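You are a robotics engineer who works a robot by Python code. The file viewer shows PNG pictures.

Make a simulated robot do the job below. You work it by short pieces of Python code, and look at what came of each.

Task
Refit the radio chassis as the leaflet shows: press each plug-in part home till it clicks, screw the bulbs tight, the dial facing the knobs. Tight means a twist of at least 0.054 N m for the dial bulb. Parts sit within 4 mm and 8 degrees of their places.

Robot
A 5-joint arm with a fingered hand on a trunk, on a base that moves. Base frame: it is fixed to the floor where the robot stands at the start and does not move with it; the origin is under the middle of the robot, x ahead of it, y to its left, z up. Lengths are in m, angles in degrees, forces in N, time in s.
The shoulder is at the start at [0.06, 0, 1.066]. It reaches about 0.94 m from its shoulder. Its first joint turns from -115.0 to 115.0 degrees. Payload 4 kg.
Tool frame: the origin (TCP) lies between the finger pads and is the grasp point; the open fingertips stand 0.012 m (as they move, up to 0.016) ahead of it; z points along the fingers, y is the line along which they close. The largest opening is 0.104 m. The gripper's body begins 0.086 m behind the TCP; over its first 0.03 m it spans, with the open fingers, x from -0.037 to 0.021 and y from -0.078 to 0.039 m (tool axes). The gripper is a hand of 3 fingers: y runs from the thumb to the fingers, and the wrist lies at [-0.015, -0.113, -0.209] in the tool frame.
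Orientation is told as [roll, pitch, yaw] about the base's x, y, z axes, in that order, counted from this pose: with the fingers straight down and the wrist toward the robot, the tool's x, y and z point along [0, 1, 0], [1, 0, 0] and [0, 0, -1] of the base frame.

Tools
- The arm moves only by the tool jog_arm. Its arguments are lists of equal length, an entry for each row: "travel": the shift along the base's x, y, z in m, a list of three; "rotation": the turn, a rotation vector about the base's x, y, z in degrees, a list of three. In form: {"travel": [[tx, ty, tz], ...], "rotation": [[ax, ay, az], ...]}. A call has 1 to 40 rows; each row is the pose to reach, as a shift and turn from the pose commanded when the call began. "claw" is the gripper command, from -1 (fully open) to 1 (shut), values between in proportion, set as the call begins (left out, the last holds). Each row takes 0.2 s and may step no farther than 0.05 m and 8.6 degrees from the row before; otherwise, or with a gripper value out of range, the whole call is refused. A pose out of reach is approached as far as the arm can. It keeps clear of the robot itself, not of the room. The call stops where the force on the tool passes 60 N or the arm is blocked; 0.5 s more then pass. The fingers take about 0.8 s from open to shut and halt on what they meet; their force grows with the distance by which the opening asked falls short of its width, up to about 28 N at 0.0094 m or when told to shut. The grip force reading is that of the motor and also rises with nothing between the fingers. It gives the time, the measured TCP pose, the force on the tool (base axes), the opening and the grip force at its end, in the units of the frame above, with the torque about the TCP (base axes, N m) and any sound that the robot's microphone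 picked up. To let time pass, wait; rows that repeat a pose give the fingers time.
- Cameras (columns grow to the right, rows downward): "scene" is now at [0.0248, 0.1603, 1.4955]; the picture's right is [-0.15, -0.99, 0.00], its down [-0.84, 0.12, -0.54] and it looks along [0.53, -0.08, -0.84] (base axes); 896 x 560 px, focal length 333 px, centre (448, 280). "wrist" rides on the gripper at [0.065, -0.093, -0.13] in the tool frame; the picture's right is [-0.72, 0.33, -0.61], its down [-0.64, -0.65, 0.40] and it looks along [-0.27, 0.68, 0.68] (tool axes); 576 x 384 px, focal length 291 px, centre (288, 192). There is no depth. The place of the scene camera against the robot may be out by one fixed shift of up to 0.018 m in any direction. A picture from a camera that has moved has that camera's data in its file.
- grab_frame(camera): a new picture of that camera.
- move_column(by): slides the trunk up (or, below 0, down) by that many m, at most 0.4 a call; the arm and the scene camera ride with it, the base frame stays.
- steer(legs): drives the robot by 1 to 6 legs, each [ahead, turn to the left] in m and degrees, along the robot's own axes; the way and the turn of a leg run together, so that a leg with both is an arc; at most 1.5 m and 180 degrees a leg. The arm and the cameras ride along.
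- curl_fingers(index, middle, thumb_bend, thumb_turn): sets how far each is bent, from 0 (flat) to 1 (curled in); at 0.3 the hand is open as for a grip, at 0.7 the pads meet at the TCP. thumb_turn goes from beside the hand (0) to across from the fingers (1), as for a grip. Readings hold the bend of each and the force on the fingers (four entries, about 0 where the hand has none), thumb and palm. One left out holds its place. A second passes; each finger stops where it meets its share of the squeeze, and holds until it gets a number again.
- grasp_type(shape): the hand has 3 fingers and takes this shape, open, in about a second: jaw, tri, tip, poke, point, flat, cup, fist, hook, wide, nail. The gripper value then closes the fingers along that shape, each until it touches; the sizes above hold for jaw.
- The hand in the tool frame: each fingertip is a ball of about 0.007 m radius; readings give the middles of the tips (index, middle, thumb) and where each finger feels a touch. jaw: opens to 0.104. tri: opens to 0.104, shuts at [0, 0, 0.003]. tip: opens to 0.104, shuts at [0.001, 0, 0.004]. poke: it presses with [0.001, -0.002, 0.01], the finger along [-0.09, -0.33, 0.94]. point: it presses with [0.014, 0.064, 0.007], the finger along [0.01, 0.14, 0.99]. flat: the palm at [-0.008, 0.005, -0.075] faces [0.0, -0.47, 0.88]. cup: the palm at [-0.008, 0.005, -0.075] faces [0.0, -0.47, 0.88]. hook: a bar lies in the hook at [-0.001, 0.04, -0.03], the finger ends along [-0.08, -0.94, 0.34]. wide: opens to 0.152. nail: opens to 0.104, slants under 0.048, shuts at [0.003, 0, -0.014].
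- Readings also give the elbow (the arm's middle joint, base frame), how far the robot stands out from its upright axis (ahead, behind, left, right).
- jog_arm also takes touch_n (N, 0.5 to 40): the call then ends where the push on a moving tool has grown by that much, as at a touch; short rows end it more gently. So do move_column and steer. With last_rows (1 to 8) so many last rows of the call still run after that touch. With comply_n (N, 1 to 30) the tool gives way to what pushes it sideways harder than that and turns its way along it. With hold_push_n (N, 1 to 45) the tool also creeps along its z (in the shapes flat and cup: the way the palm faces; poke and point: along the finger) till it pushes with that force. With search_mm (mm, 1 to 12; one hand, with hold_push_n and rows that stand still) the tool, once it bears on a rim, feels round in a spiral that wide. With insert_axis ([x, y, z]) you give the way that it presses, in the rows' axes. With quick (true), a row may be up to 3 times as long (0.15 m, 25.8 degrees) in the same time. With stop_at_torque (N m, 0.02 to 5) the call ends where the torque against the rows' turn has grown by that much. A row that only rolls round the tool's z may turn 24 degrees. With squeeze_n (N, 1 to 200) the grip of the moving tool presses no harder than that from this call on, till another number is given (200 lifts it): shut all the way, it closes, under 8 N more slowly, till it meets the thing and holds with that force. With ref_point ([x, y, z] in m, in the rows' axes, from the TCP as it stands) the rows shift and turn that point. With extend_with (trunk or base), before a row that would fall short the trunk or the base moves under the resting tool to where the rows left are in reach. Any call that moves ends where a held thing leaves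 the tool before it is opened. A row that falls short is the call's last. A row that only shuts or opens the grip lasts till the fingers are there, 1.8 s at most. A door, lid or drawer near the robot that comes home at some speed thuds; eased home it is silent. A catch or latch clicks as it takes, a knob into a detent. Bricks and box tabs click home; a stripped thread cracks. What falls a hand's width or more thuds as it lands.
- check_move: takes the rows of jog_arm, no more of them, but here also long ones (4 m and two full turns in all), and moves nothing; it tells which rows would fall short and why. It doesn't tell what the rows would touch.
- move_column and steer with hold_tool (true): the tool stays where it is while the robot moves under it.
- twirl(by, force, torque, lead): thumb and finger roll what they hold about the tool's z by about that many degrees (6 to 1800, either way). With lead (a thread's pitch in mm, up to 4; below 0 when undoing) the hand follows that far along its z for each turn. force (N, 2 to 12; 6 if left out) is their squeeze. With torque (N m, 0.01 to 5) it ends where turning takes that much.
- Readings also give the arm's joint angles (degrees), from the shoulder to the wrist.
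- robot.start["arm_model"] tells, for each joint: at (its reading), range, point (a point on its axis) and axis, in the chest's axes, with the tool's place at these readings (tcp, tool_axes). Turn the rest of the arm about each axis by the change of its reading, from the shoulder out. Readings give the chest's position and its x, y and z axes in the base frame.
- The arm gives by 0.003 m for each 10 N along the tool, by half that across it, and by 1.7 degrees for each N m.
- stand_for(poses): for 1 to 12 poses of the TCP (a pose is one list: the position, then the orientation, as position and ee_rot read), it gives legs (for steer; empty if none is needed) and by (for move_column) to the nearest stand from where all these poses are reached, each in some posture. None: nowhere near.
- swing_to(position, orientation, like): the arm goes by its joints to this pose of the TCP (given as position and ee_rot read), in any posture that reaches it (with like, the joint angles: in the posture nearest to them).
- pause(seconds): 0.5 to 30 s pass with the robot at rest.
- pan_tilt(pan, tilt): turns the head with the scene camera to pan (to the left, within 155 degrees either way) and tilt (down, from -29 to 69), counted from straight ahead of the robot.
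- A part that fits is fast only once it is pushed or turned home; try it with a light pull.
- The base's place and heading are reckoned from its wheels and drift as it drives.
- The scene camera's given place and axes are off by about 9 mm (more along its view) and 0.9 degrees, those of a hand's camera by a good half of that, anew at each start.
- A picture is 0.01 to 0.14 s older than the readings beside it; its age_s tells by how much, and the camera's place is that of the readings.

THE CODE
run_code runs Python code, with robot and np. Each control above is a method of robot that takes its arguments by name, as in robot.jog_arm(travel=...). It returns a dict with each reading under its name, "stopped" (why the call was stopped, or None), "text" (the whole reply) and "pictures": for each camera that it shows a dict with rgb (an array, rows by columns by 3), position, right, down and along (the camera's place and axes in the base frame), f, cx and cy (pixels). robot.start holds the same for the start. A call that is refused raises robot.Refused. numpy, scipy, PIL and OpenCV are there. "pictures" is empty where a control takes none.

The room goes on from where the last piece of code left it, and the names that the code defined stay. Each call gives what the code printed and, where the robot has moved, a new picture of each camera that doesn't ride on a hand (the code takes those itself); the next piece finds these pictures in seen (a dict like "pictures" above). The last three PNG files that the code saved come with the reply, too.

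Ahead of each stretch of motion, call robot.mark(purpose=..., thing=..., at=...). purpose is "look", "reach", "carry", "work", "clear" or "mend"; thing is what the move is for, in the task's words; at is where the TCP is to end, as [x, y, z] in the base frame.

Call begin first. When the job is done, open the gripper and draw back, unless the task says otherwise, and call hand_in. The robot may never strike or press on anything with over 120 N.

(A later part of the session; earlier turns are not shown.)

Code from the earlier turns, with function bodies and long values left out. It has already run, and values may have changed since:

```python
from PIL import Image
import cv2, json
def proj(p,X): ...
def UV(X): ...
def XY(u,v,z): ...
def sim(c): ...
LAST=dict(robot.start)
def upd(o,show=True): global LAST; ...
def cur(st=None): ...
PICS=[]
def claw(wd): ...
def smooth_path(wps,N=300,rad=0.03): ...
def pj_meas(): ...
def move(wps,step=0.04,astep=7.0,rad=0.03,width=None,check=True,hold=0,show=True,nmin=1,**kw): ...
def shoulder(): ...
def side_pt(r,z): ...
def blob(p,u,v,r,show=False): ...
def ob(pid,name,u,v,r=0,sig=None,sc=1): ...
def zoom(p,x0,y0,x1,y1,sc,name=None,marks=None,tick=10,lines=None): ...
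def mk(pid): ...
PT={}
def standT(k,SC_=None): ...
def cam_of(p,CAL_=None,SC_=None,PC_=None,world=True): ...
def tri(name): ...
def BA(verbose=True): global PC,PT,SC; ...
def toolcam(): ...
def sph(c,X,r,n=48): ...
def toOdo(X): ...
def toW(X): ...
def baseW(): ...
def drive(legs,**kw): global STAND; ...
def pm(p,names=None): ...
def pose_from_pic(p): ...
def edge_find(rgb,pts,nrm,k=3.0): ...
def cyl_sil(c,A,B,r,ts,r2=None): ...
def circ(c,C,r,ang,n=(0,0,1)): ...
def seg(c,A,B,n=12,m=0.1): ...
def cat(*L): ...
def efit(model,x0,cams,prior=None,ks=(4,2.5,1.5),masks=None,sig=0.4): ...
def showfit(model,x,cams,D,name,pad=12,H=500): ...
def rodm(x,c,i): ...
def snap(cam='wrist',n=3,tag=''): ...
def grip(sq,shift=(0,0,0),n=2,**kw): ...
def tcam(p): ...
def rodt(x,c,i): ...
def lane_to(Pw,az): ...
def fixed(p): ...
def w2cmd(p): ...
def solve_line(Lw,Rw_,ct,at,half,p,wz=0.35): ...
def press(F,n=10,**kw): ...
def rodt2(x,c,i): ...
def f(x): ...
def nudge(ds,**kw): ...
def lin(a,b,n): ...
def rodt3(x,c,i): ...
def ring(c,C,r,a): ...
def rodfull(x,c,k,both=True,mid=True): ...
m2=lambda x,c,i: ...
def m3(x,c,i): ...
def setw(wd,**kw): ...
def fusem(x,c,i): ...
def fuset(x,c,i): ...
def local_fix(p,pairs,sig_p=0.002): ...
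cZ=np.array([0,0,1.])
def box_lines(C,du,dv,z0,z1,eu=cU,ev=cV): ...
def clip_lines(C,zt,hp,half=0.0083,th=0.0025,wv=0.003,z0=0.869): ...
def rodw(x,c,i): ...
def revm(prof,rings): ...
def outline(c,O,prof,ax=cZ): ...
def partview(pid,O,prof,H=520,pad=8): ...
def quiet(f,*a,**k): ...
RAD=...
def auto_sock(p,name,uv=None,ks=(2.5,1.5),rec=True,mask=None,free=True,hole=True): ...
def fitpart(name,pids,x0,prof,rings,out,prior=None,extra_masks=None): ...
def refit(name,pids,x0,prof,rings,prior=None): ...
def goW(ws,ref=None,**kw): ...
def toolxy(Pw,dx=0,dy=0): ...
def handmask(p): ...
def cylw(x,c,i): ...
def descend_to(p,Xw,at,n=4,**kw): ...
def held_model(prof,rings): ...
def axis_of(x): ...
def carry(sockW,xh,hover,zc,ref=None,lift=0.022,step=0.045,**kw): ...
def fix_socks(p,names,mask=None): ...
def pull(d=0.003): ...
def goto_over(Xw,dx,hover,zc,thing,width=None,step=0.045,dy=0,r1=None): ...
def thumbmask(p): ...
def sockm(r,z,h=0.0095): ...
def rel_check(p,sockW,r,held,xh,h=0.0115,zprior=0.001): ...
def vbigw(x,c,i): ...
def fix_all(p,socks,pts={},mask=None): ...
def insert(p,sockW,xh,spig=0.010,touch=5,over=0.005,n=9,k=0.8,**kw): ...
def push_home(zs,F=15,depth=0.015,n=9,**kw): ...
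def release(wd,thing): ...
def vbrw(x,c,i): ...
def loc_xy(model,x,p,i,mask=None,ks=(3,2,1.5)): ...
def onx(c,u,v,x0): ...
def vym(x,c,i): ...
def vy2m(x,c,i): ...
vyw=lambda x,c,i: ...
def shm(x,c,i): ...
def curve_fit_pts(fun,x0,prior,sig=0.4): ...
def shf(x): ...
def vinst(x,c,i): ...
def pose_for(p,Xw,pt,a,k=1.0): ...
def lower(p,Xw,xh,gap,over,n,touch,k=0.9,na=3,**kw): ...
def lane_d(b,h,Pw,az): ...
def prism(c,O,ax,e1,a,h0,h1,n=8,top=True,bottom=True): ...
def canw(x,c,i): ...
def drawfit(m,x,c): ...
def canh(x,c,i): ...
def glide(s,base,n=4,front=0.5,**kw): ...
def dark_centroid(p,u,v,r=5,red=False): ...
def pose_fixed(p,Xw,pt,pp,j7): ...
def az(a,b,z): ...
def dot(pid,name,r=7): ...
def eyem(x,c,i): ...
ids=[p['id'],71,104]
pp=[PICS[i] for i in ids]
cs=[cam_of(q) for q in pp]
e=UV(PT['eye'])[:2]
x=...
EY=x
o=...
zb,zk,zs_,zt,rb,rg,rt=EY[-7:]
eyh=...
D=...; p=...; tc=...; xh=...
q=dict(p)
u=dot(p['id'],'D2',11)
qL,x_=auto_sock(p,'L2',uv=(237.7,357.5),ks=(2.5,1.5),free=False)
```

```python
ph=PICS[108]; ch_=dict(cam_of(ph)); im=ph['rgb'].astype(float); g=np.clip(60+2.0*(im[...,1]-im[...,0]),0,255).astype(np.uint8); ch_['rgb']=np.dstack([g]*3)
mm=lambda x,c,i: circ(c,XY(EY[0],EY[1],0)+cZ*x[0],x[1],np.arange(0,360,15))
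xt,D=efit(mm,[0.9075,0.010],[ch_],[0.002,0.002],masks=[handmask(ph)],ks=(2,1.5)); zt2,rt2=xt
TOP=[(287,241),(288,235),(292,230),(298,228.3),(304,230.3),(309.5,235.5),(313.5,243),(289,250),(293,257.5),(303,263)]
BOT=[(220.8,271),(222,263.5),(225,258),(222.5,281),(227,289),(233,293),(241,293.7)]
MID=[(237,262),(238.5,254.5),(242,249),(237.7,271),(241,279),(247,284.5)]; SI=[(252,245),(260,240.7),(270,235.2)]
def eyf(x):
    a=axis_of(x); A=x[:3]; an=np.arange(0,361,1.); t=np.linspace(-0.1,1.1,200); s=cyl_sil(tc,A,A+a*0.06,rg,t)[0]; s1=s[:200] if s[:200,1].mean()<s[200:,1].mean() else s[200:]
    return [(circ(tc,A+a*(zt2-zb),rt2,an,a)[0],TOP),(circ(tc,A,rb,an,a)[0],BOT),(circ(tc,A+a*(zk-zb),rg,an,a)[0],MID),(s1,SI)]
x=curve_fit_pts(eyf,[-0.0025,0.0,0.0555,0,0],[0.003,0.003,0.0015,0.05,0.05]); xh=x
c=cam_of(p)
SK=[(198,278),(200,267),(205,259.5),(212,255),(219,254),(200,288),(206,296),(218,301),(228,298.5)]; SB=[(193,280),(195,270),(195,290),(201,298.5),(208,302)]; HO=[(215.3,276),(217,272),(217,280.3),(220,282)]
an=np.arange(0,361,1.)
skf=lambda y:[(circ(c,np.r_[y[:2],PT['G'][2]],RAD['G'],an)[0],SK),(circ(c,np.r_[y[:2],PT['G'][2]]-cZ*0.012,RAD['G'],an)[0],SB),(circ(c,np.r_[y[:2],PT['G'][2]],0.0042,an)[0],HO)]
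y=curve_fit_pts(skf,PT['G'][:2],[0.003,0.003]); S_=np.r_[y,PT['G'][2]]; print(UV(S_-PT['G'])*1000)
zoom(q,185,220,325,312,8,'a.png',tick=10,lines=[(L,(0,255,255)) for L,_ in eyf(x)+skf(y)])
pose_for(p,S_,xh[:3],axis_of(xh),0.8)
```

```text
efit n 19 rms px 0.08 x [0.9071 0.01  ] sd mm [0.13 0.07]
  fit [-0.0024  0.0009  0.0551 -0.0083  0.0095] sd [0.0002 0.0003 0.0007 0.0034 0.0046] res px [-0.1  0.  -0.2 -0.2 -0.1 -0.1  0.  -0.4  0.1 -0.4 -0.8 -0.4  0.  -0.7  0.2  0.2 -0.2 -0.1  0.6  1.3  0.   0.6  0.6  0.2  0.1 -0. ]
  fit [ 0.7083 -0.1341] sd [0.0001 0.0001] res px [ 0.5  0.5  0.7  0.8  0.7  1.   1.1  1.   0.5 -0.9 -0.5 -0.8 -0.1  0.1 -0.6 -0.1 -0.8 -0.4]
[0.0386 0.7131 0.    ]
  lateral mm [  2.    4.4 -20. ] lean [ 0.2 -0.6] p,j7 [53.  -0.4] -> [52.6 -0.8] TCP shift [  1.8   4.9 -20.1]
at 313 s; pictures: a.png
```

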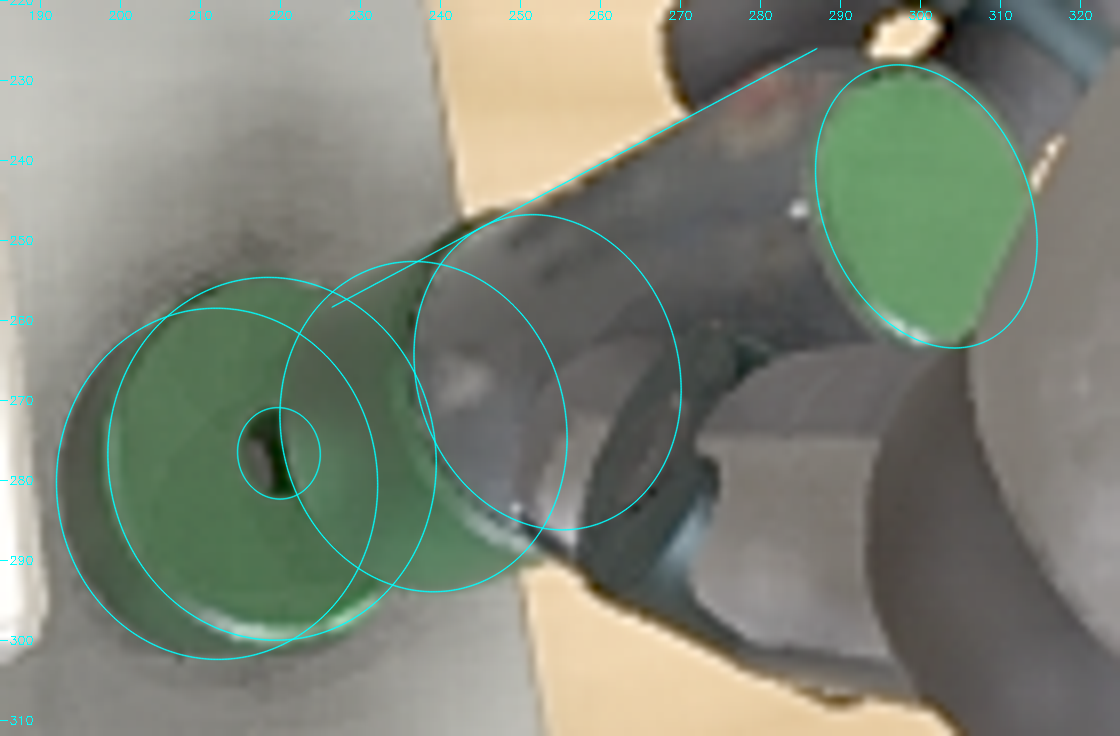

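```python
robot.mark(purpose='work',thing='green-topped valve',at=(cur()[0]-[0,0,0.02]).tolist())
s,base=pose_for(p,S_+cZ*0.0135,xh[:3],axis_of(xh),0.8); glide(s,base,2,front=1.0)
pprev=p; p=snap()
u=dot(p['id'],'D2',11); qL,x_=auto_sock(p,'L2',ks=(4,2.5,1.5),free=False)
local_fix(p,[(PT['D2'],u),(PT['L2'],qL)],0.0015)
pose_for(p,S_,xh[:3],axis_of(xh),0.8); c=cam_of(p)
q=dict(p); q['rgb']=(255*(p['rgb']/255.)**0.55).astype(np.uint8)
zoom(q,185,220,325,312,8,'a.png',tick=10,lines=[(L,(0,255,255)) for L,_ in eyf(xh)+skf(y)])
```

```text
lateral mm [ 2.   4.4 -6.5] lean [ 0.2 -0.6] p,j7 [53.  -0.4] -> [52.6 -0.8] TCP shift [ 1.8  4.9 -6.6]
t 314.2 P [0.7082, -0.1222, 0.9528] e [-0.4, -0.2, -21.3] F [-0.9, -0.2, 0.2] T [0.0, 0.01, 0.01] w 0.0193 g 12.3 stop: None {'touch': [[0.0046, 0.0122, 0.0029], [-0.0096, 0.0127, 0.0035], [0.0006, -0.012, 0.0022]], "joints allow a turn about the tool's z of": [0.0, 0.0]}
111 D2 [175.5 271.2] [ 1.3 -2.4]
   111 L2 n 44 uv [248.1 358.9] d mm [ 1.1 -0.3] r [4.55 8.85]
  local fix mm [-0.9905  0.7088  0.3391] res [-0.1  0.1  0.2 -0. ]
  lateral mm [ -0.4  -0.8 -14.8] lean [ 0.1 -0.3] p,j7 [52.7 -0.5] -> [52.5 -0.7] TCP shift [ -0.4  -0.6 -14.8]
at 314 s; pictures: scene, a.png
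```

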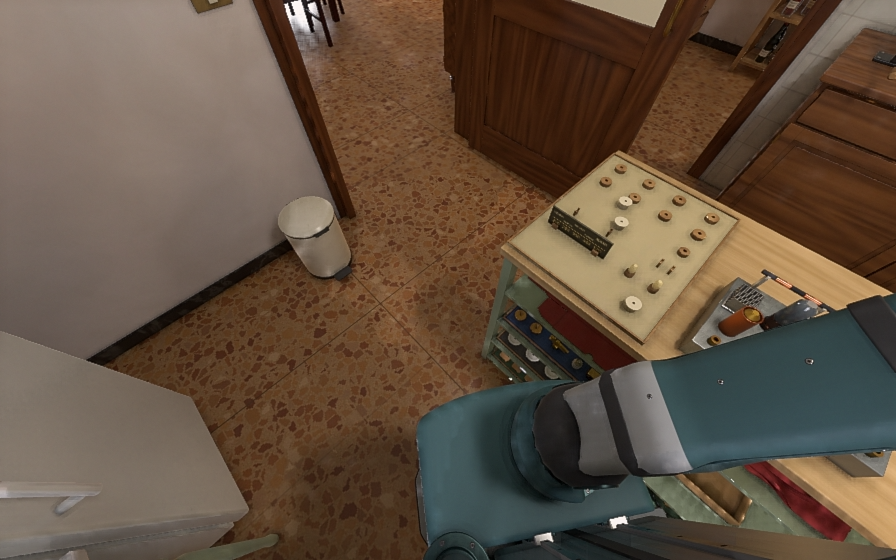

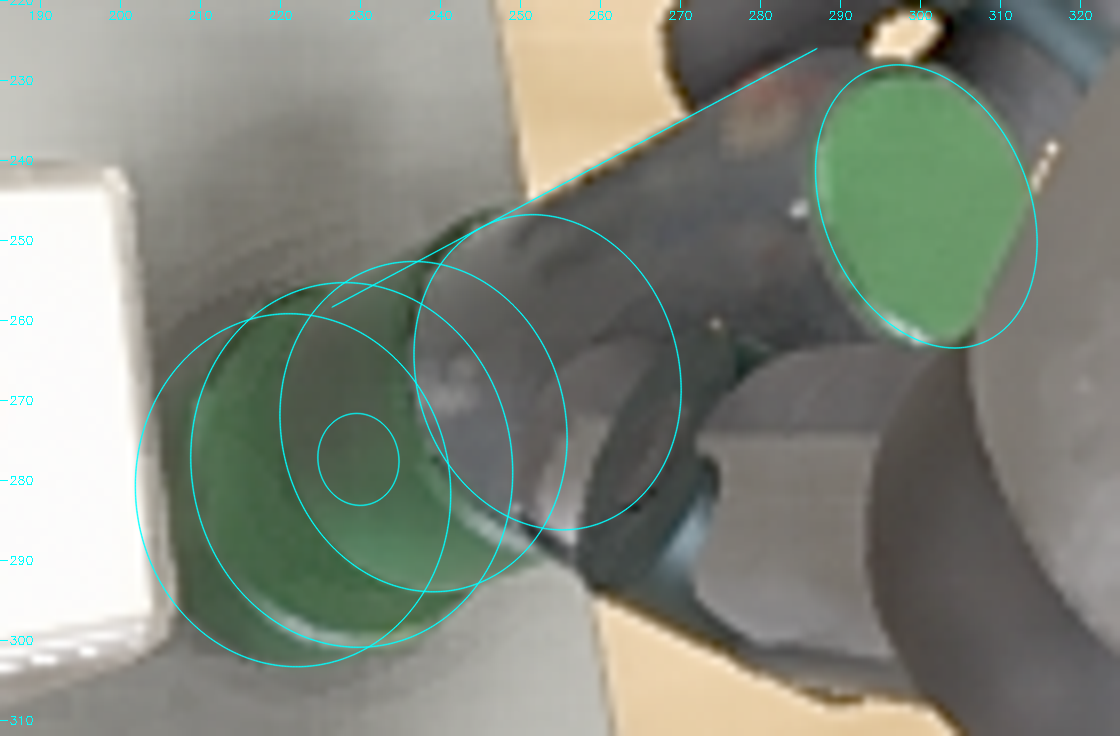

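```python
zs,o=insert(p,S_,xh,over=0.006)
if not o.get('heard') and cur()[0][2]-zs<0.0065:
    o=push_home(zs,14,0.014)
p=snap(); q=dict(p); q['rgb']=(255*(p['rgb']/255.)**0.6).astype(np.uint8); zoom(q,170,190,370,384,5,'a.png')
```

```text
tip lateral mm [-0.4 -0.9] down -14.8 lean [ 0.1 -0.3] p,j7 [52.5 -0.7]
t 316.4 P [0.7075, -0.1214, 0.941] e [-0.5, -0.4, -21.1] F [-1.1, 0.3, 0.5] T [-0.05, -0.03, -0.01] w 0.0188 g 18.0 stop: stopped in row 9: the force on the tool changed by as much as was asked; the commanded pose now lies on the row's line, as far along as the tool got {'touch': [[0.0047, 0.0127, 0.0041], [-0.0098, 0.0124, 0.0025], [-0.0005, -0.0121, 0.0027]], "joints allow a turn about the tool's z of": [0.0, 0.0], 'stopped in row 9': "the force on the tool changed by as much as was asked; the commanded pose now lies on the row's line, as far along as the tool got"}
  left to seat mm 4.1 [10.0, 7.9, 0.0, 0.0, 16.3, 0.1] HEARD None
t 318.9 P [0.7083, -0.123, 0.9337] e [-0.5, -0.5, -21.1] F [-1.2, -1.3, 3.5] T [-0.01, 0.02, 0.0] w 0.0204 g 18.2 stop: stopped in row 9: the force on the tool changed by as much as was asked; the commanded pose now lies on the row's line, as far along as the tool got {'touch': [[0.0042, 0.0123, 0.0036], [-0.0093, 0.0133, 0.0028], [-0.0011, -0.0118, 0.0025]], "joints allow a turn about the tool's z of": [0.0, 0.0], 'heard': 'snap', 'stopped in row 9': "the force on the tool changed by as much as was asked; the commanded pose now lies on the row's line, as far along as the tool got"}
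  left to seat mm -3.2 [10.9, 8.3, 0.0, 0.0, 16.8, 0.1] HEARD snap
at 319 s; pictures: scene, a.png
```

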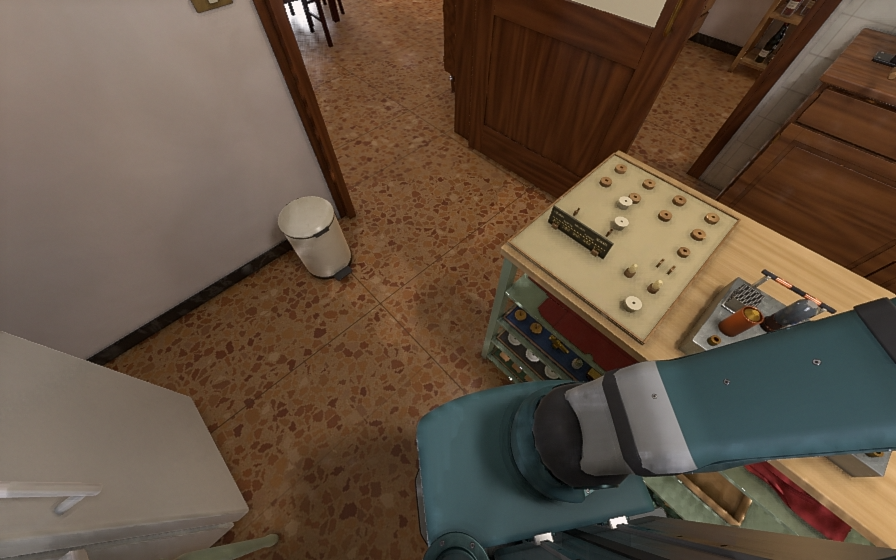

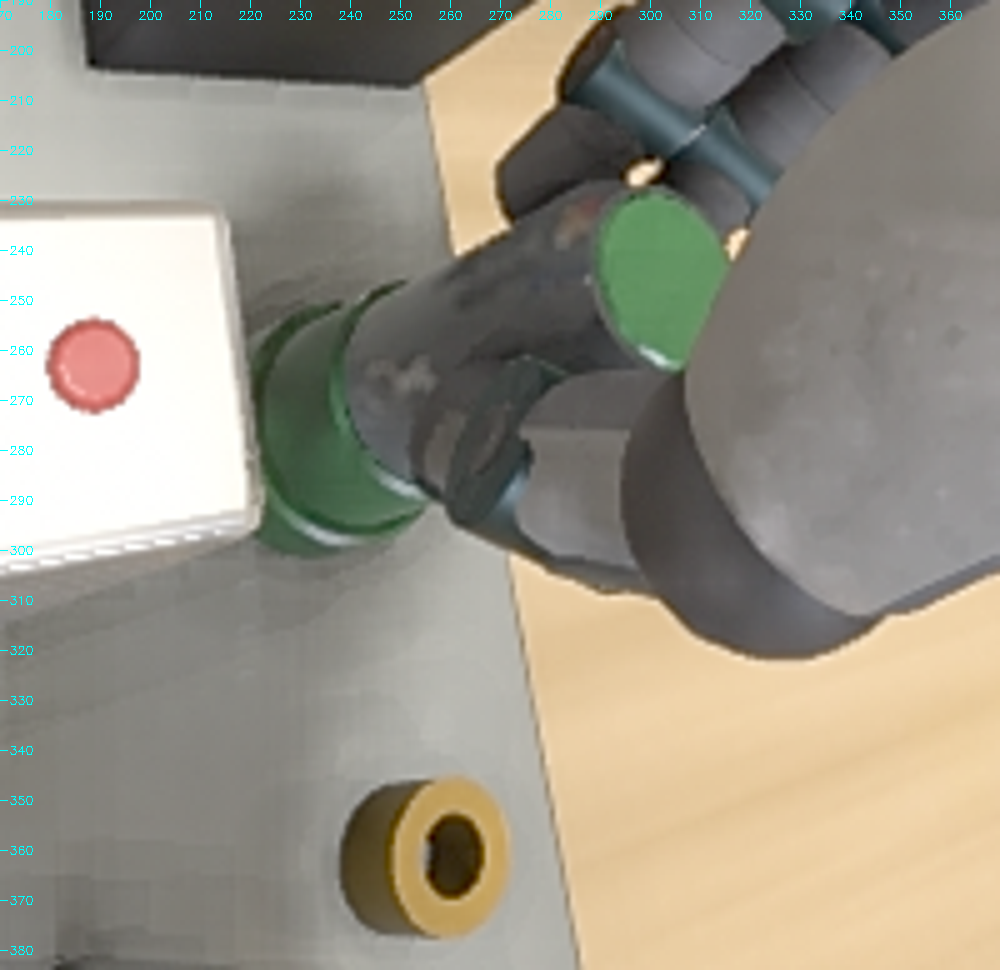

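```python
rows=[]
for n in('B1','B2'):
    L=[]
    for i,q in PICS.items() if isinstance(PICS,dict) else enumerate(PICS):
        try:
            if q['rgb'].shape[1]!=576: continue
            c=cam_of(q); X=PT[n]-[0,0,0.015]; u=proj(c,X); d=(X-c['position'])
            if d@c['along']>0 and 15<u[0]<560 and 15<u[1]<370 and not handmask(q)[int(u[1]),int(u[0])]:
                L.append((np.linalg.norm(d),i,np.degrees(np.arcsin(-d[2]/np.linalg.norm(d))),u))
        except Exception as e: pass
    L.sort(key=lambda t:t[0]); print(n,[(l[1],round(l[0],3),round(l[2])) for l in L])
    ims=[]
    for l in L[:6]:
        r=0.03*291/l[0]*1.1; u=l[3]; ims.append(cv2.resize(zoom(PICS[l[1]],u[0]-r,u[1]-r,u[0]+r,u[1]+r,260/(2*r),tick=0),(260,260)))
    rows.append(np.hstack(ims+[np.zeros((260,260,3),np.uint8)]*(6-len(ims))))
Image.fromarray(np.vstack(rows)).save('a.png')
```

```text
B1 [(33, np.float64(0.116), 81), (32, np.float64(0.138), 82), (31, np.float64(0.247), 89), (90, np.float64(0.257), 52), (101, np.float64(0.298), 70), (95, np.float64(0.306), 65), (8, np.float64(0.362), 76), (10, np.float64(0.422), 56)]
B2 [(101, np.float64(0.304), 67), (8, np.float64(0.369), 72)]
at 319 s; pictures: a.png
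```

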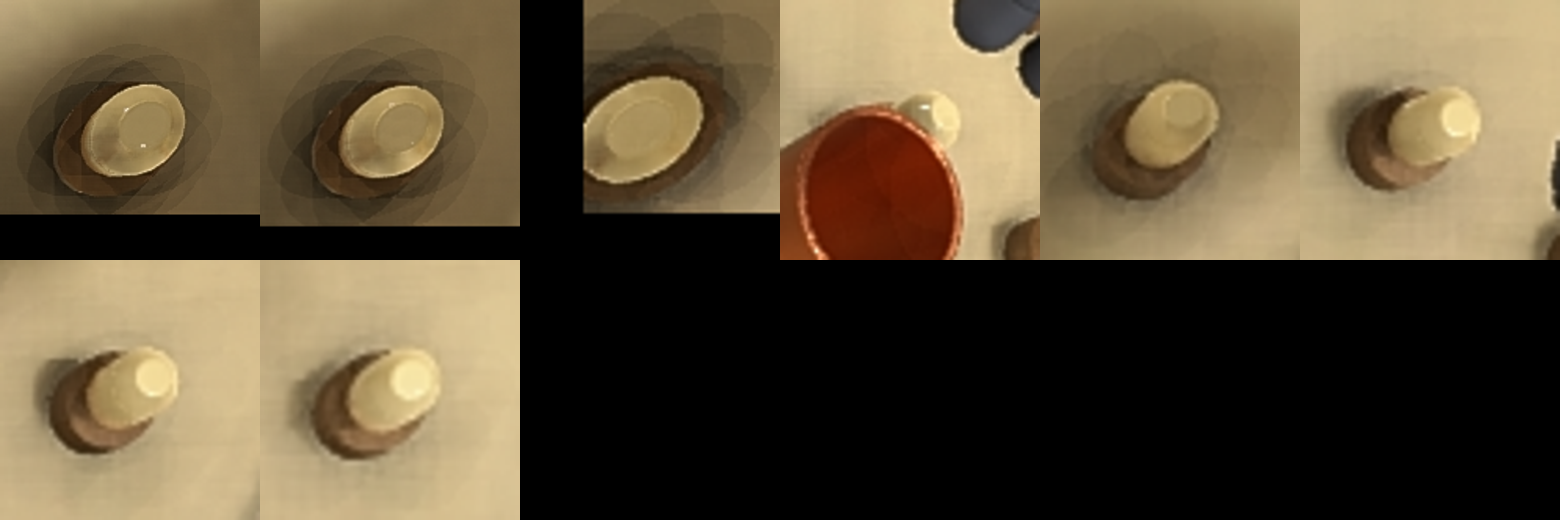

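```python
release(0.04,'green-topped valve')
Xg=PT['B2'].copy(); Xg[2]=0.856
goto_over(Xg,0.001,0.05,1.008,'dial bulb',r1=0.025)
o=upd(robot.grasp_type(shape='tip')); print(o['text'])
p=snap(); zoom(p,0,0,576,384,2,'a.png',marks=pm(p),tick=50)
ps=snap('scene'); zoom(ps,560,170,760,350,5,'b.png')
```

```text
t 320.0 P [0.7073, -0.1208, 0.9337] e [-0.5, -0.4, -21.1] F [-0.3, 1.3, 0.0] T [0.04, 0.02, -0.02] w 0.0407 g 0.1 stop: None {'mean force': [0.38, -0.9, 1.71], "joints allow a turn about the tool's z of": [0.0, 0.0]}
t 323.2 P [0.5869, 0.2518, 0.9052] e [-0.1, -0.1, 20.7] F [-0.5, -0.2, 0.4] T [0.0, 0.03, 0.03] w 0.0409 g 0.2 stop: None {"joints allow a turn about the tool's z of": [0.0, 0.0]}
   err mm [ 0.2 -0.7 -0.8] rot [-0.07 -0.13  0.03]
t 324.1 P [0.5889, 0.2524, 0.9062] e [-0.1, -0.1, 20.7] F [0.4, -1.0, -0.6] T [-0.01, 0.03, -0.04] w 0.099 g 0.0 stop: None 
time_s: 324.1
position: [0.5889, 0.2524, 0.9062]
ee_rot: [-0.1, -0.1, 20.7]
force: [0.4, -1.0, -0.6]
wrist_torque: [-0.01, 0.03, -0.04]
width: 0.099
grip_force: 0.0
shape: tip
bend: [0.31, 0.91, 0.33, 0.97]
finger forces: [0.0, 0.0, 0.0, 0.2, 0.0, 0.1]
fingertips: [[0.0009, 0.0585, 0.0026], [-0.0089, -0.0037, -0.0438], [-0.0006, -0.06, 0.0019]]
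joint angles: [54.7, 12.7, 0.0, 132.9, 0.0, -2.8, -0.2]
elbow: [0.2706, 0.1158, 1.3869]
trunk travel left (down, up): [-0.577, 0.413]
robot x, y, heading: [0.1486, 0.0202, 74.8]
stands out: [0.381, 0.286, 0.326, 0.422]
chest position: [0.1499, 0.0196, 1.0636]
chest axes: [[0.2561, 0.9667, 0.0], [-0.9667, 0.2561, 0.0], [0.0, 0.0, 1.0]]
head pan, tilt: [-8.5, 57.7]
at 324 s; pictures: scene, a.png, b.png
```

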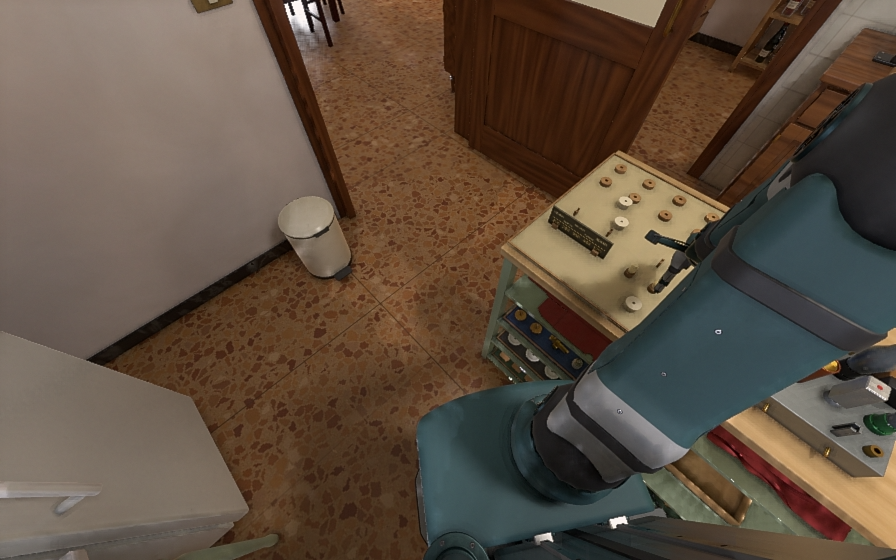

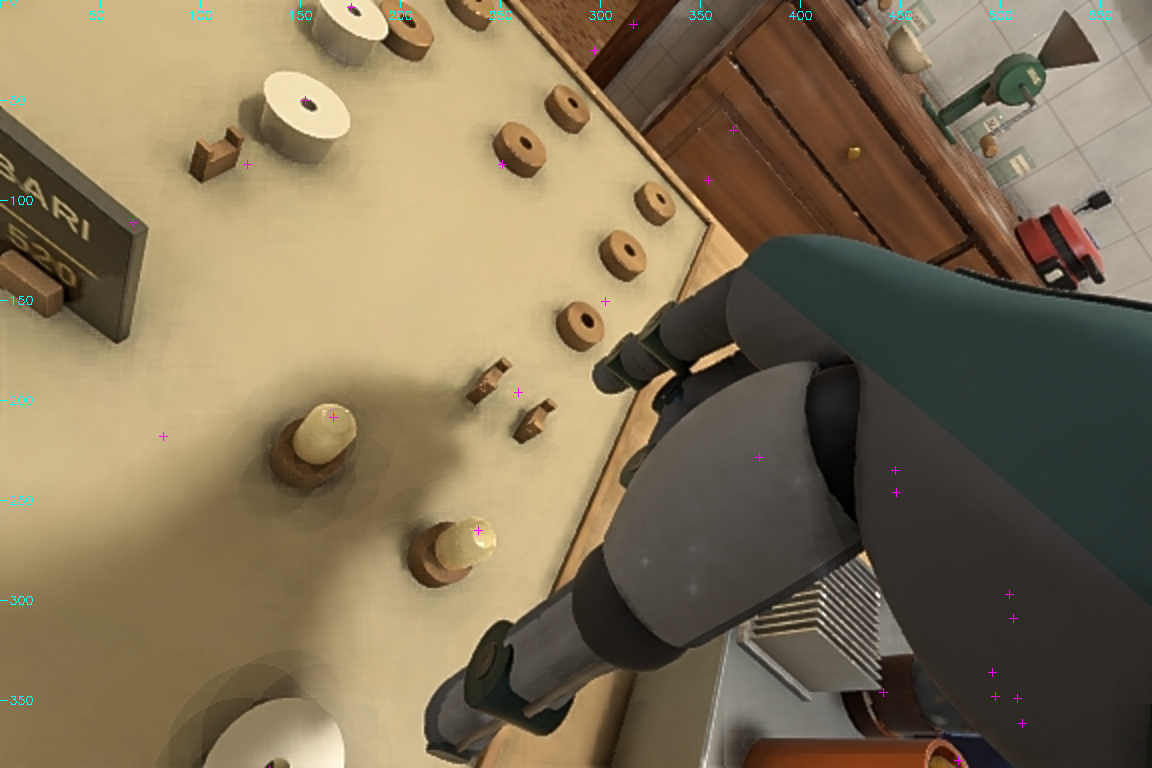

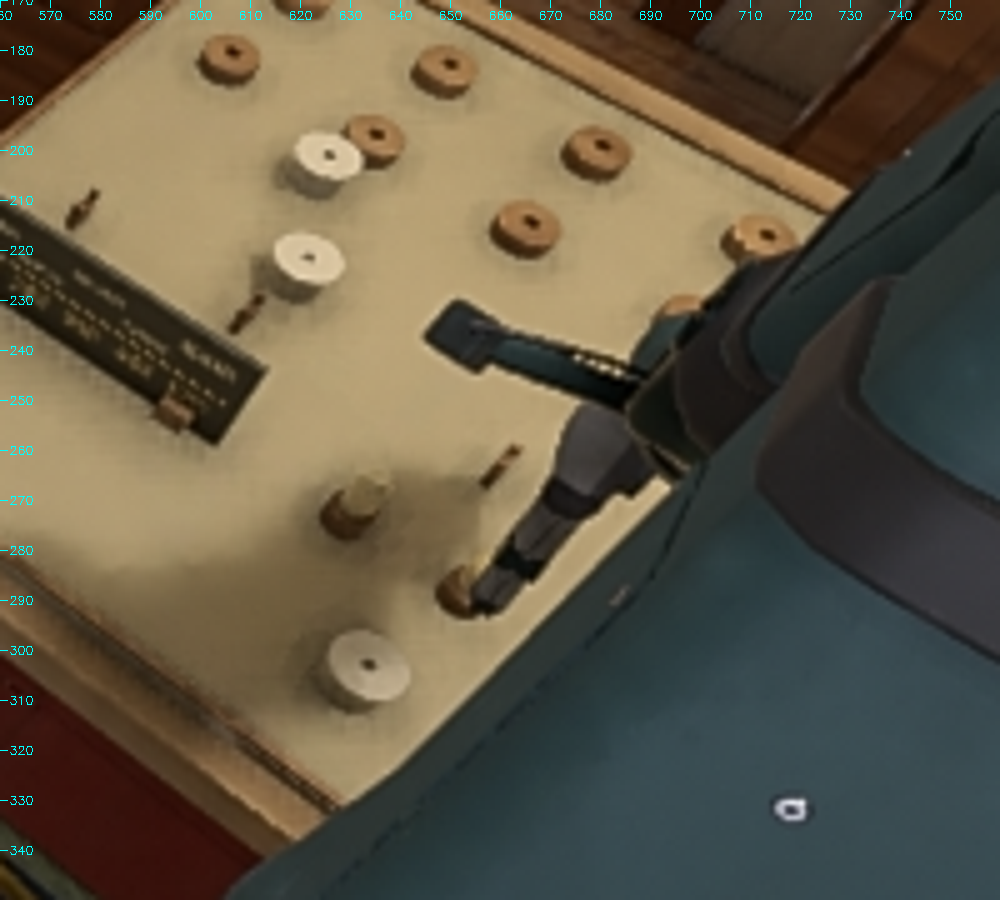

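```python
pts=dict(K2=dark_centroid(p,154.5,52,6),K1=dark_centroid(p,177,6,4),B1=(167.7,209.5),B2=(241.2,266.5)); print(pts)
for n,uv in pts.items(): ob(p['id'],n,*uv,sig=0.6)
local_fix(p,[(PT[n],uv) for n,uv in pts.items()]); c=cam_of(p)
a=zoom(p,130,195,190,255,10,tick=10,marks=pm(p)); b=zoom(p,197,245,257,305,10,tick=10,marks=pm(p)); Image.fromarray(np.hstack([a,b])).save('a.png')
def bulbm(x,c,i):
    O=XY(x[2*(i%2)],x[2*(i%2)+1],0); z0,z1,z2,r,rt,rh=x[4:]
    return cat(cyl_sil(c,O+cZ*z0,O+cZ*z1,r,np.linspace(0.1,0.9,5)),circ(c,O+cZ*z0,r,np.arange(-70,71,14)),circ(c,O+cZ*z1,r,np.arange(120,241,15)),circ(c,O+cZ*0.8268,rh,np.arange(-70,71,14)),circ(c,O+cZ*z2,rt,np.arange(0,360,30)))
c2=cam_of(PICS[101])
x,D=efit(bulbm,np.r_[UV(PT['B1'])[:2],UV(PT['B2'])[:2],0.843,0.858,0.8633,0.0078,0.004,0.012],[c,c,c2,c2],[0.002]*4+[0.003,0.003,0.001,0.001,0.001,0.001],ks=(3,2,1.5,1)); showfit(bulbm,x,[c,c,c2,c2],D,'b.png',H=400); BU=x
```

```text
{'K2': array([154.4723,  52.4513]), 'K1': array([177.2093,   5.5635]), 'B1': (167.7, 209.5), 'B2': (241.2, 266.5)}
  local fix mm [-0.5026  1.3962  0.7746] res [-0.2 -0.4 -0.1 -0.2  0.9  0.6 -0.7 -0.3]
  efit n 199 rms px 0.31 x [0.635  0.0819 0.6339 0.0216 0.8424 0.8579 0.8642 0.0076 0.0046 0.0113] sd mm [0.17 0.05 0.16 0.11 0.42 0.4  0.35 0.06 0.06 0.14]
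at 324 s; pictures: a.png, b.png
```

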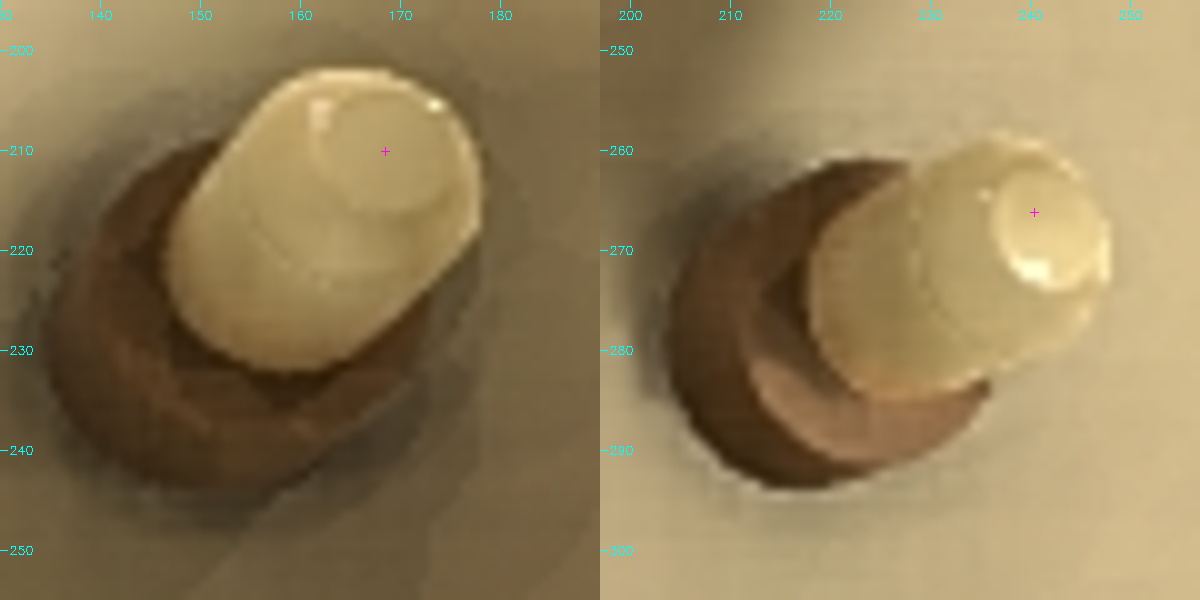

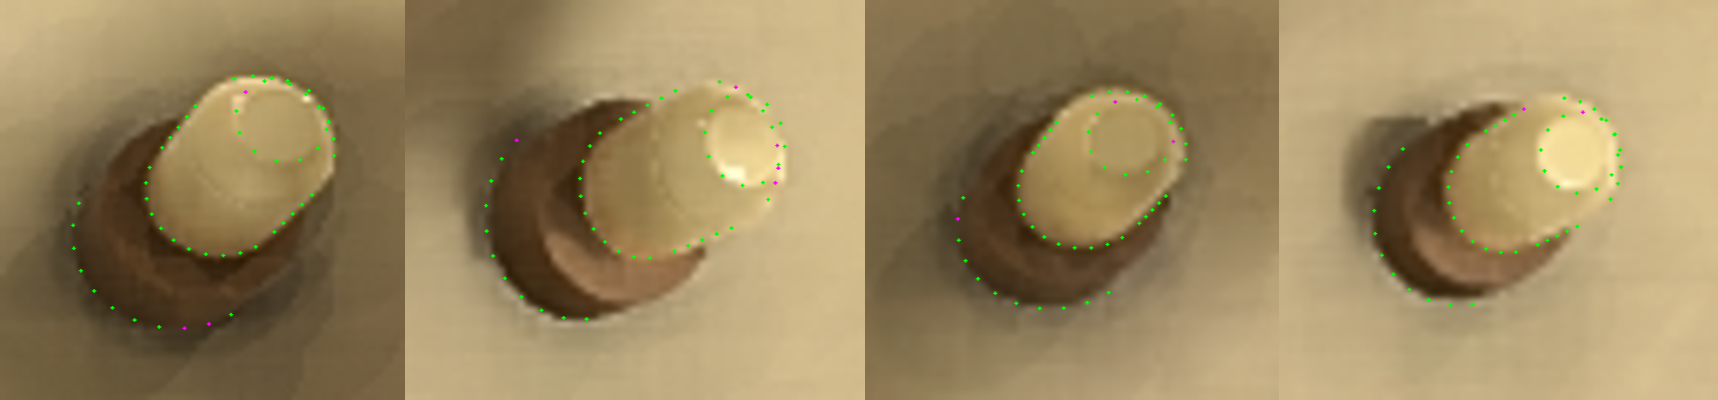

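```python
mb=lambda y,c,i: bulbm(np.r_[y,y,BU[4:]],c,0)
y,D=efit(mb,BU[2:4],[c],[0.002,0.002],ks=(2,1.5,1))
descend_to(p,XY(y[0],y[1],0.8528),(0.0003,-0.0005,0.0038),n=5,claw=claw(0.03))
print(LAST['fingertips'])
p=snap(); tc=tcam(p); c=cam_of(p)
z0b,z1b,z2b,rbu,rtb,rhb=BU[4:]
# held bulb: x = centre of the glass's lower end in the tool, lean
buh=held_model([(0.0,z1b-z0b,rbu,rbu,6)],[(0.0,rbu,np.arange(-70,71,14)),(z1b-z0b,rbu,np.arange(120,241,15)),(0.8636-z0b,0.0042,np.arange(0,360,30))])
xh,D=efit(buh,[0.0003,-0.0005,0.0038+0.8528-z0b,0,0],[tc],[0.003,0.003,0.001,0.005,0.005],masks=[thumbmask(p)],ks=(3,2,1.5,1.0)); showfit(buh,xh,[tc],D,'b.png',pad=25)
print(fixed(p)[0][2]-z0b)
zoom(p,200,130,400,330,5,'a.png',marks=[proj(tc,np.array(q)) for q in LAST['fingertips']])
```

```text
efit n 48 rms px 0.27 x [0.6338 0.0211] sd mm [0.07 0.07]
  go mm [ -0.3   1.1 -49.7]
t 325.6 P [0.5848, 0.2523, 0.856] e [-0.1, -0.1, 20.7] F [0.3, 0.3, 0.3] T [-0.01, 0.01, 0.01] w 0.0303 g 0.1 stop: None {"joints allow a turn about the tool's z of": [0.0, 0.0]}
[[0.0004, 0.0195, 0.0042], [-0.0091, -0.0034, -0.0475], [0.0004, -0.0233, 0.0032]]
  efit n 32 rms px 0.32 x [ 0.0005  0.0007  0.0134 -0.003   0.0005] sd mm [0.26 0.42 0.6  4.55 4.73]
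0.012561755113006057
at 326 s; pictures: scene, b.png, a.png
```

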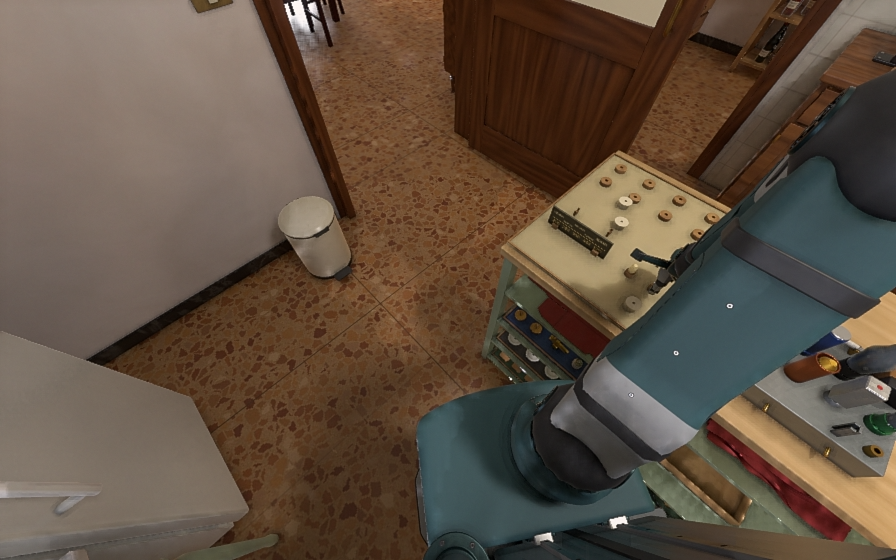

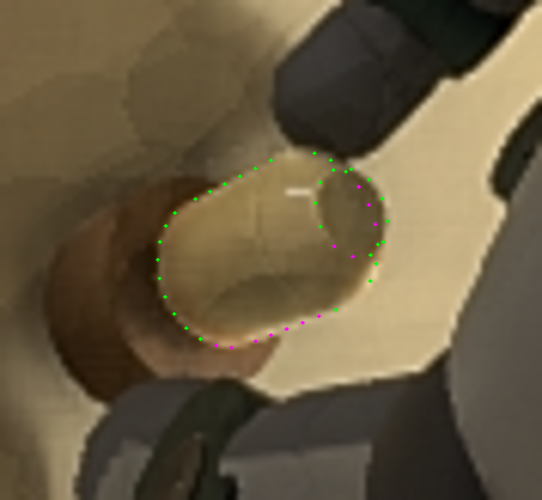

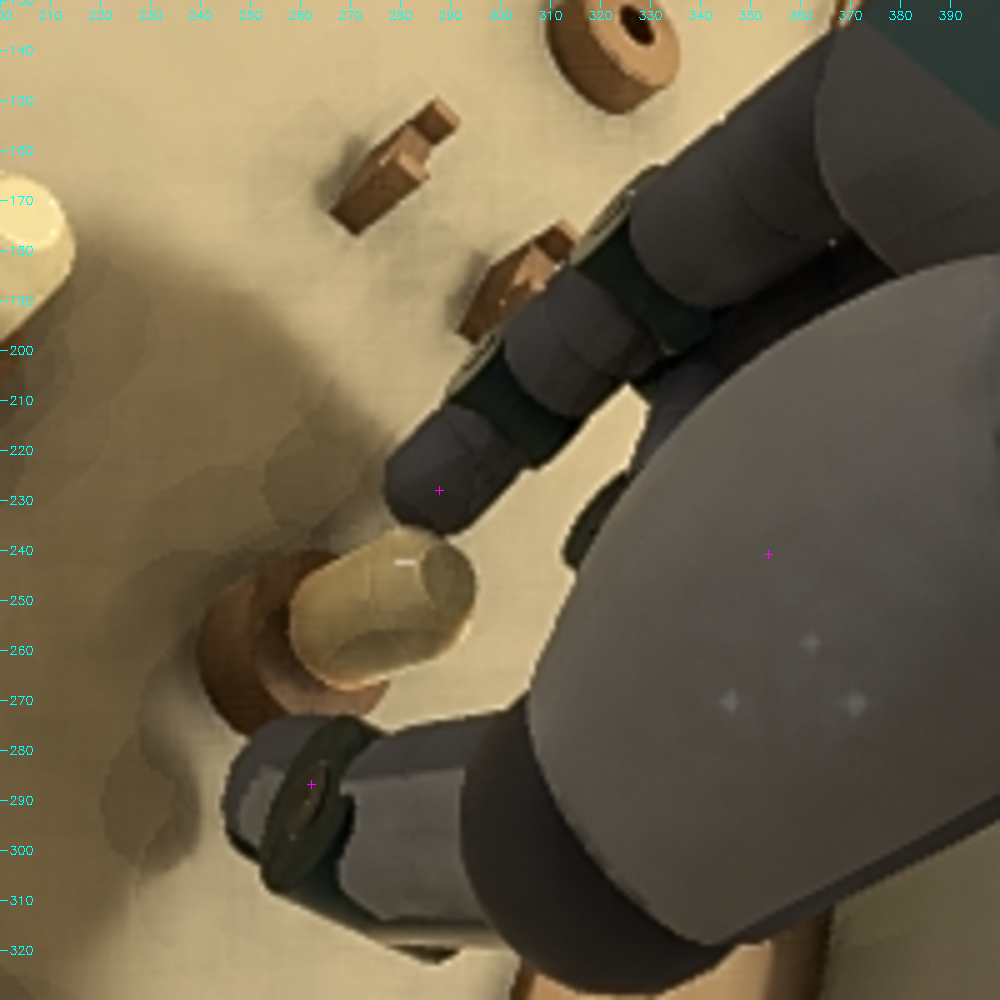

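```python
P_,R_=cur(); sh=R_@np.array([0,0.0016,0])
o=grip(7,shift=sh,n=7)
if o['grip_force']<3: o=grip(7,n=1)
p=snap(); tc=tcam(p)
xh,D=efit(buh,[0.0005,-0.001,0.0134,0,0],[tc],[0.003,0.003,0.0007,0.05,0.05],masks=[thumbmask(p)],ks=(3,2,1.5,1.0)); showfit(buh,xh,[tc],D,'b.png',pad=25)
zoom(p,200,130,400,330,5,'a.png',marks=[proj(tc,np.array(q)) for q in LAST['fingertips']])
```

```text
t 327.5 P [0.5874, 0.2535, 0.8566] e [-0.1, -0.1, 20.7] F [-0.7, -0.8, 0.4] T [0.01, 0.03, 0.0] w 0.0115 g 7.4 stop: None {'mean force': [0.51, 0.15, 0.34], 'touch': [[0.0012, 0.0067, 0.0052], None, [0.0005, -0.0078, 0.0038]], "joints allow a turn about the tool's z of": [0.0, 0.0]}
   fingers [6.2, 0.1, 0.1, 0.0, 6.2, 0.0] [[0.0008, 0.011, 0.0035], [-0.0095, -0.0026, -0.0528], [-0.0002, -0.0138, 0.0027]] {'touch': [[0.0012, 0.0067, 0.0052], None, [0.0005, -0.0078, 0.0038]]}
  efit n 20 rms px 0.24 x [ 0.0008 -0.0008  0.0132  0.0016  0.0251] sd mm [ 0.28  0.5   0.67 10.12 18.45]
at 328 s; pictures: scene, b.png, a.png
```

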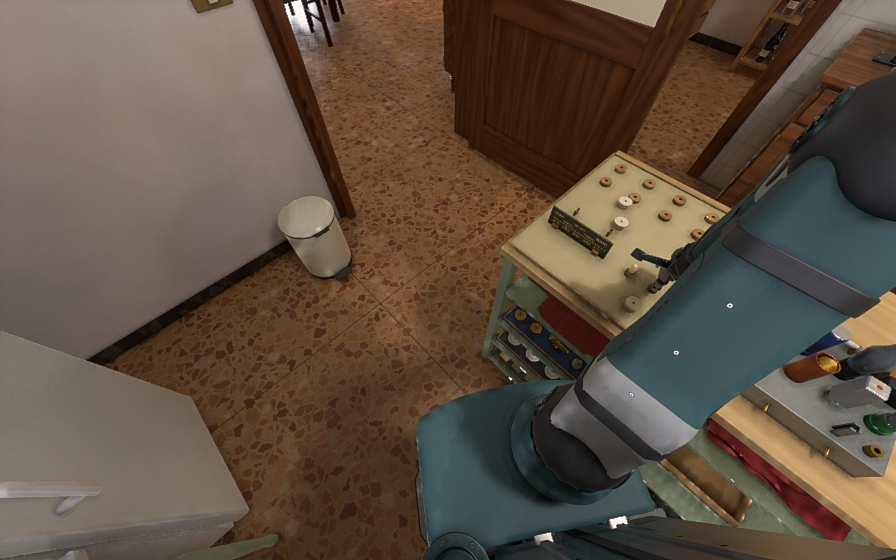

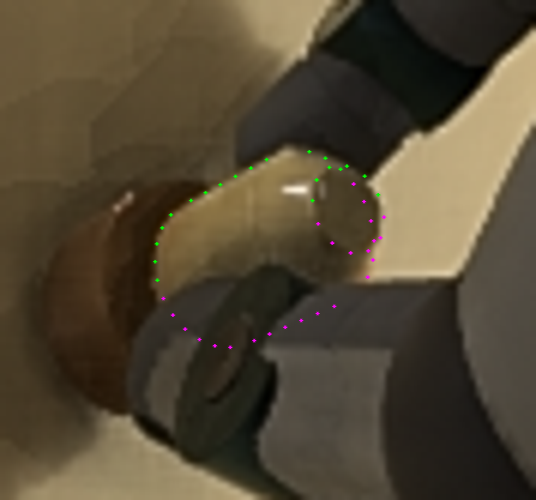

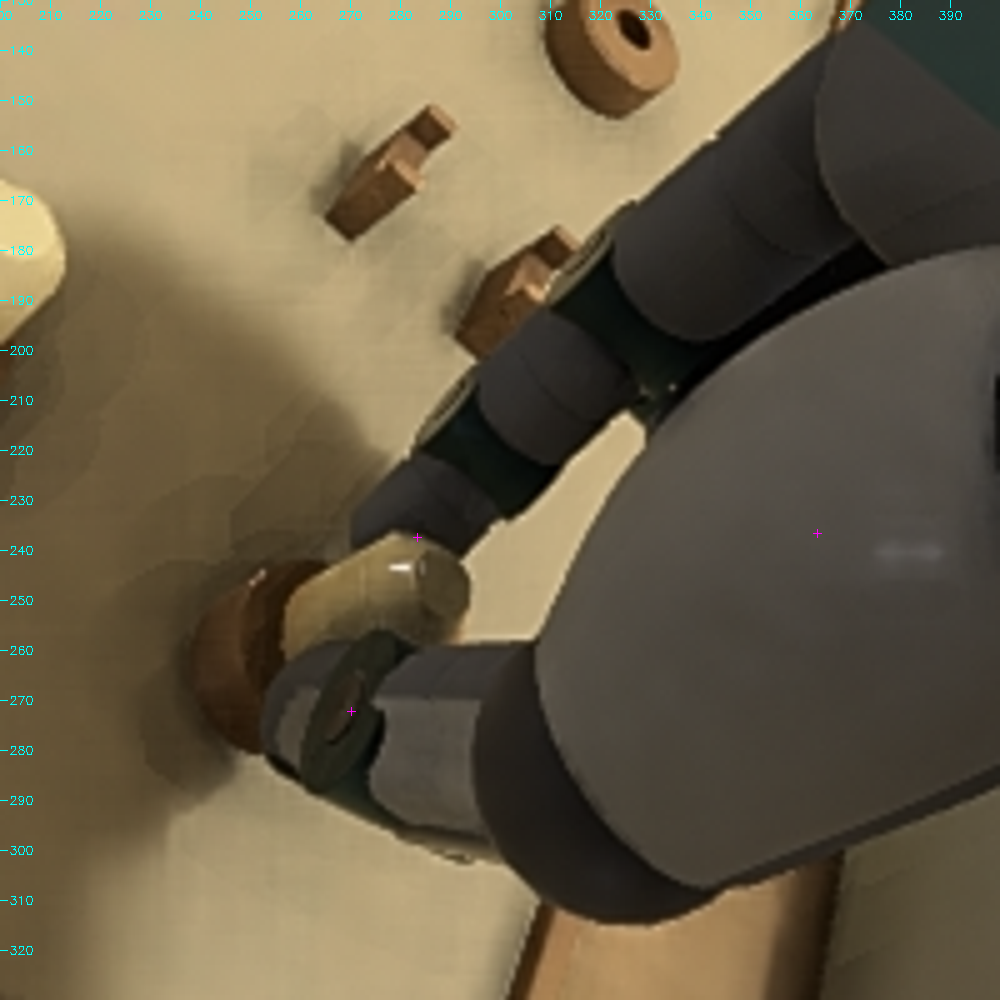

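```python
def ray(c,u,v): d=c['along']+c['right']*(u-c['cx'])/c['f']+c['down']*(v-c['cy'])/c['f']; return d/np.linalg.norm(d)
for nm,uv,xs in (('DIP',(296,220),(0.002,0.003,0.004)),('PIP',(323,191),(0.004,0.006,0.008))): print(nm,[onx(tc,*uv,x0).round(4) for x0 in xs])
xh=np.array([0.0007,-0.0008,0.0132,0,0])
T=toOdo(toolxy(PT['L2'],xh[0],xh[1])+[0,0,xh[2]+0.008])
robot.mark(purpose='carry',thing='dial bulb',at=T.tolist())
P_,R_=cur(); To=toOdo(toolxy(PT['L2'],xh[0],xh[1])+[0,0,xh[2]+0.022]); zc=1.0
nudge(lin((0,0,0),(0,0,0.022),3))
move([[P_[0],P_[1],zc],[To[0],To[1],zc],To],rad=[0.06,0.03],step=0.04)
p=snap(); tc=tcam(p)
xh,D=efit(buh,xh,[tc],[0.003,0.003,0.0007,0.05,0.05],masks=[thumbmask(p)],ks=(3,2,1.5,1.0)); showfit(buh,xh,[tc],D,'b.png',pad=25)
zoom(p,0,0,576,384,2,'a.png',marks=pm(p),tick=50)
```

```text
DIP [array([ 0.002 ,  0.0208, -0.0051]), array([ 0.003 ,  0.0189, -0.0072]), array([ 0.004 ,  0.0171, -0.0092])]
PIP [array([ 0.004 ,  0.0325, -0.0269]), array([ 0.006 ,  0.0283, -0.0304]), array([ 0.008 ,  0.0241, -0.0339])]
t 328.5 P [0.5865, 0.2539, 0.8802] e [0.0, -0.2, 20.7] F [0.1, 0.5, -0.7] T [0.03, 0.01, -0.02] w 0.0116 g 7.3 stop: None {'touch': [[0.001, 0.0062, 0.0046], None, [0.001, -0.0083, 0.0027]], "joints allow a turn about the tool's z of": [0.0, 0.0]}
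t 332.4 P [0.6556, -0.1504, 0.9153] e [-0.2, 0.0, -26.3] F [-0.5, -0.2, 0.4] T [0.0, -0.01, 0.0] w 0.0124 g 7.6 stop: None {'touch': [[0.0001, 0.0071, 0.0038], None, [0.0026, -0.0078, 0.0025]], "joints allow a turn about the tool's z of": [0.0, 0.0]}
   err mm [ 0.7 -1.4 -3.6] rot [-0.19  0.11  0.12]
  efit n 21 rms px 0.31 x [ 0.0017 -0.0006  0.0128 -0.029   0.0388] sd mm [ 0.28  0.52  0.66 10.77 19.08]
at 332 s; pictures: scene, b.png, a.png
```

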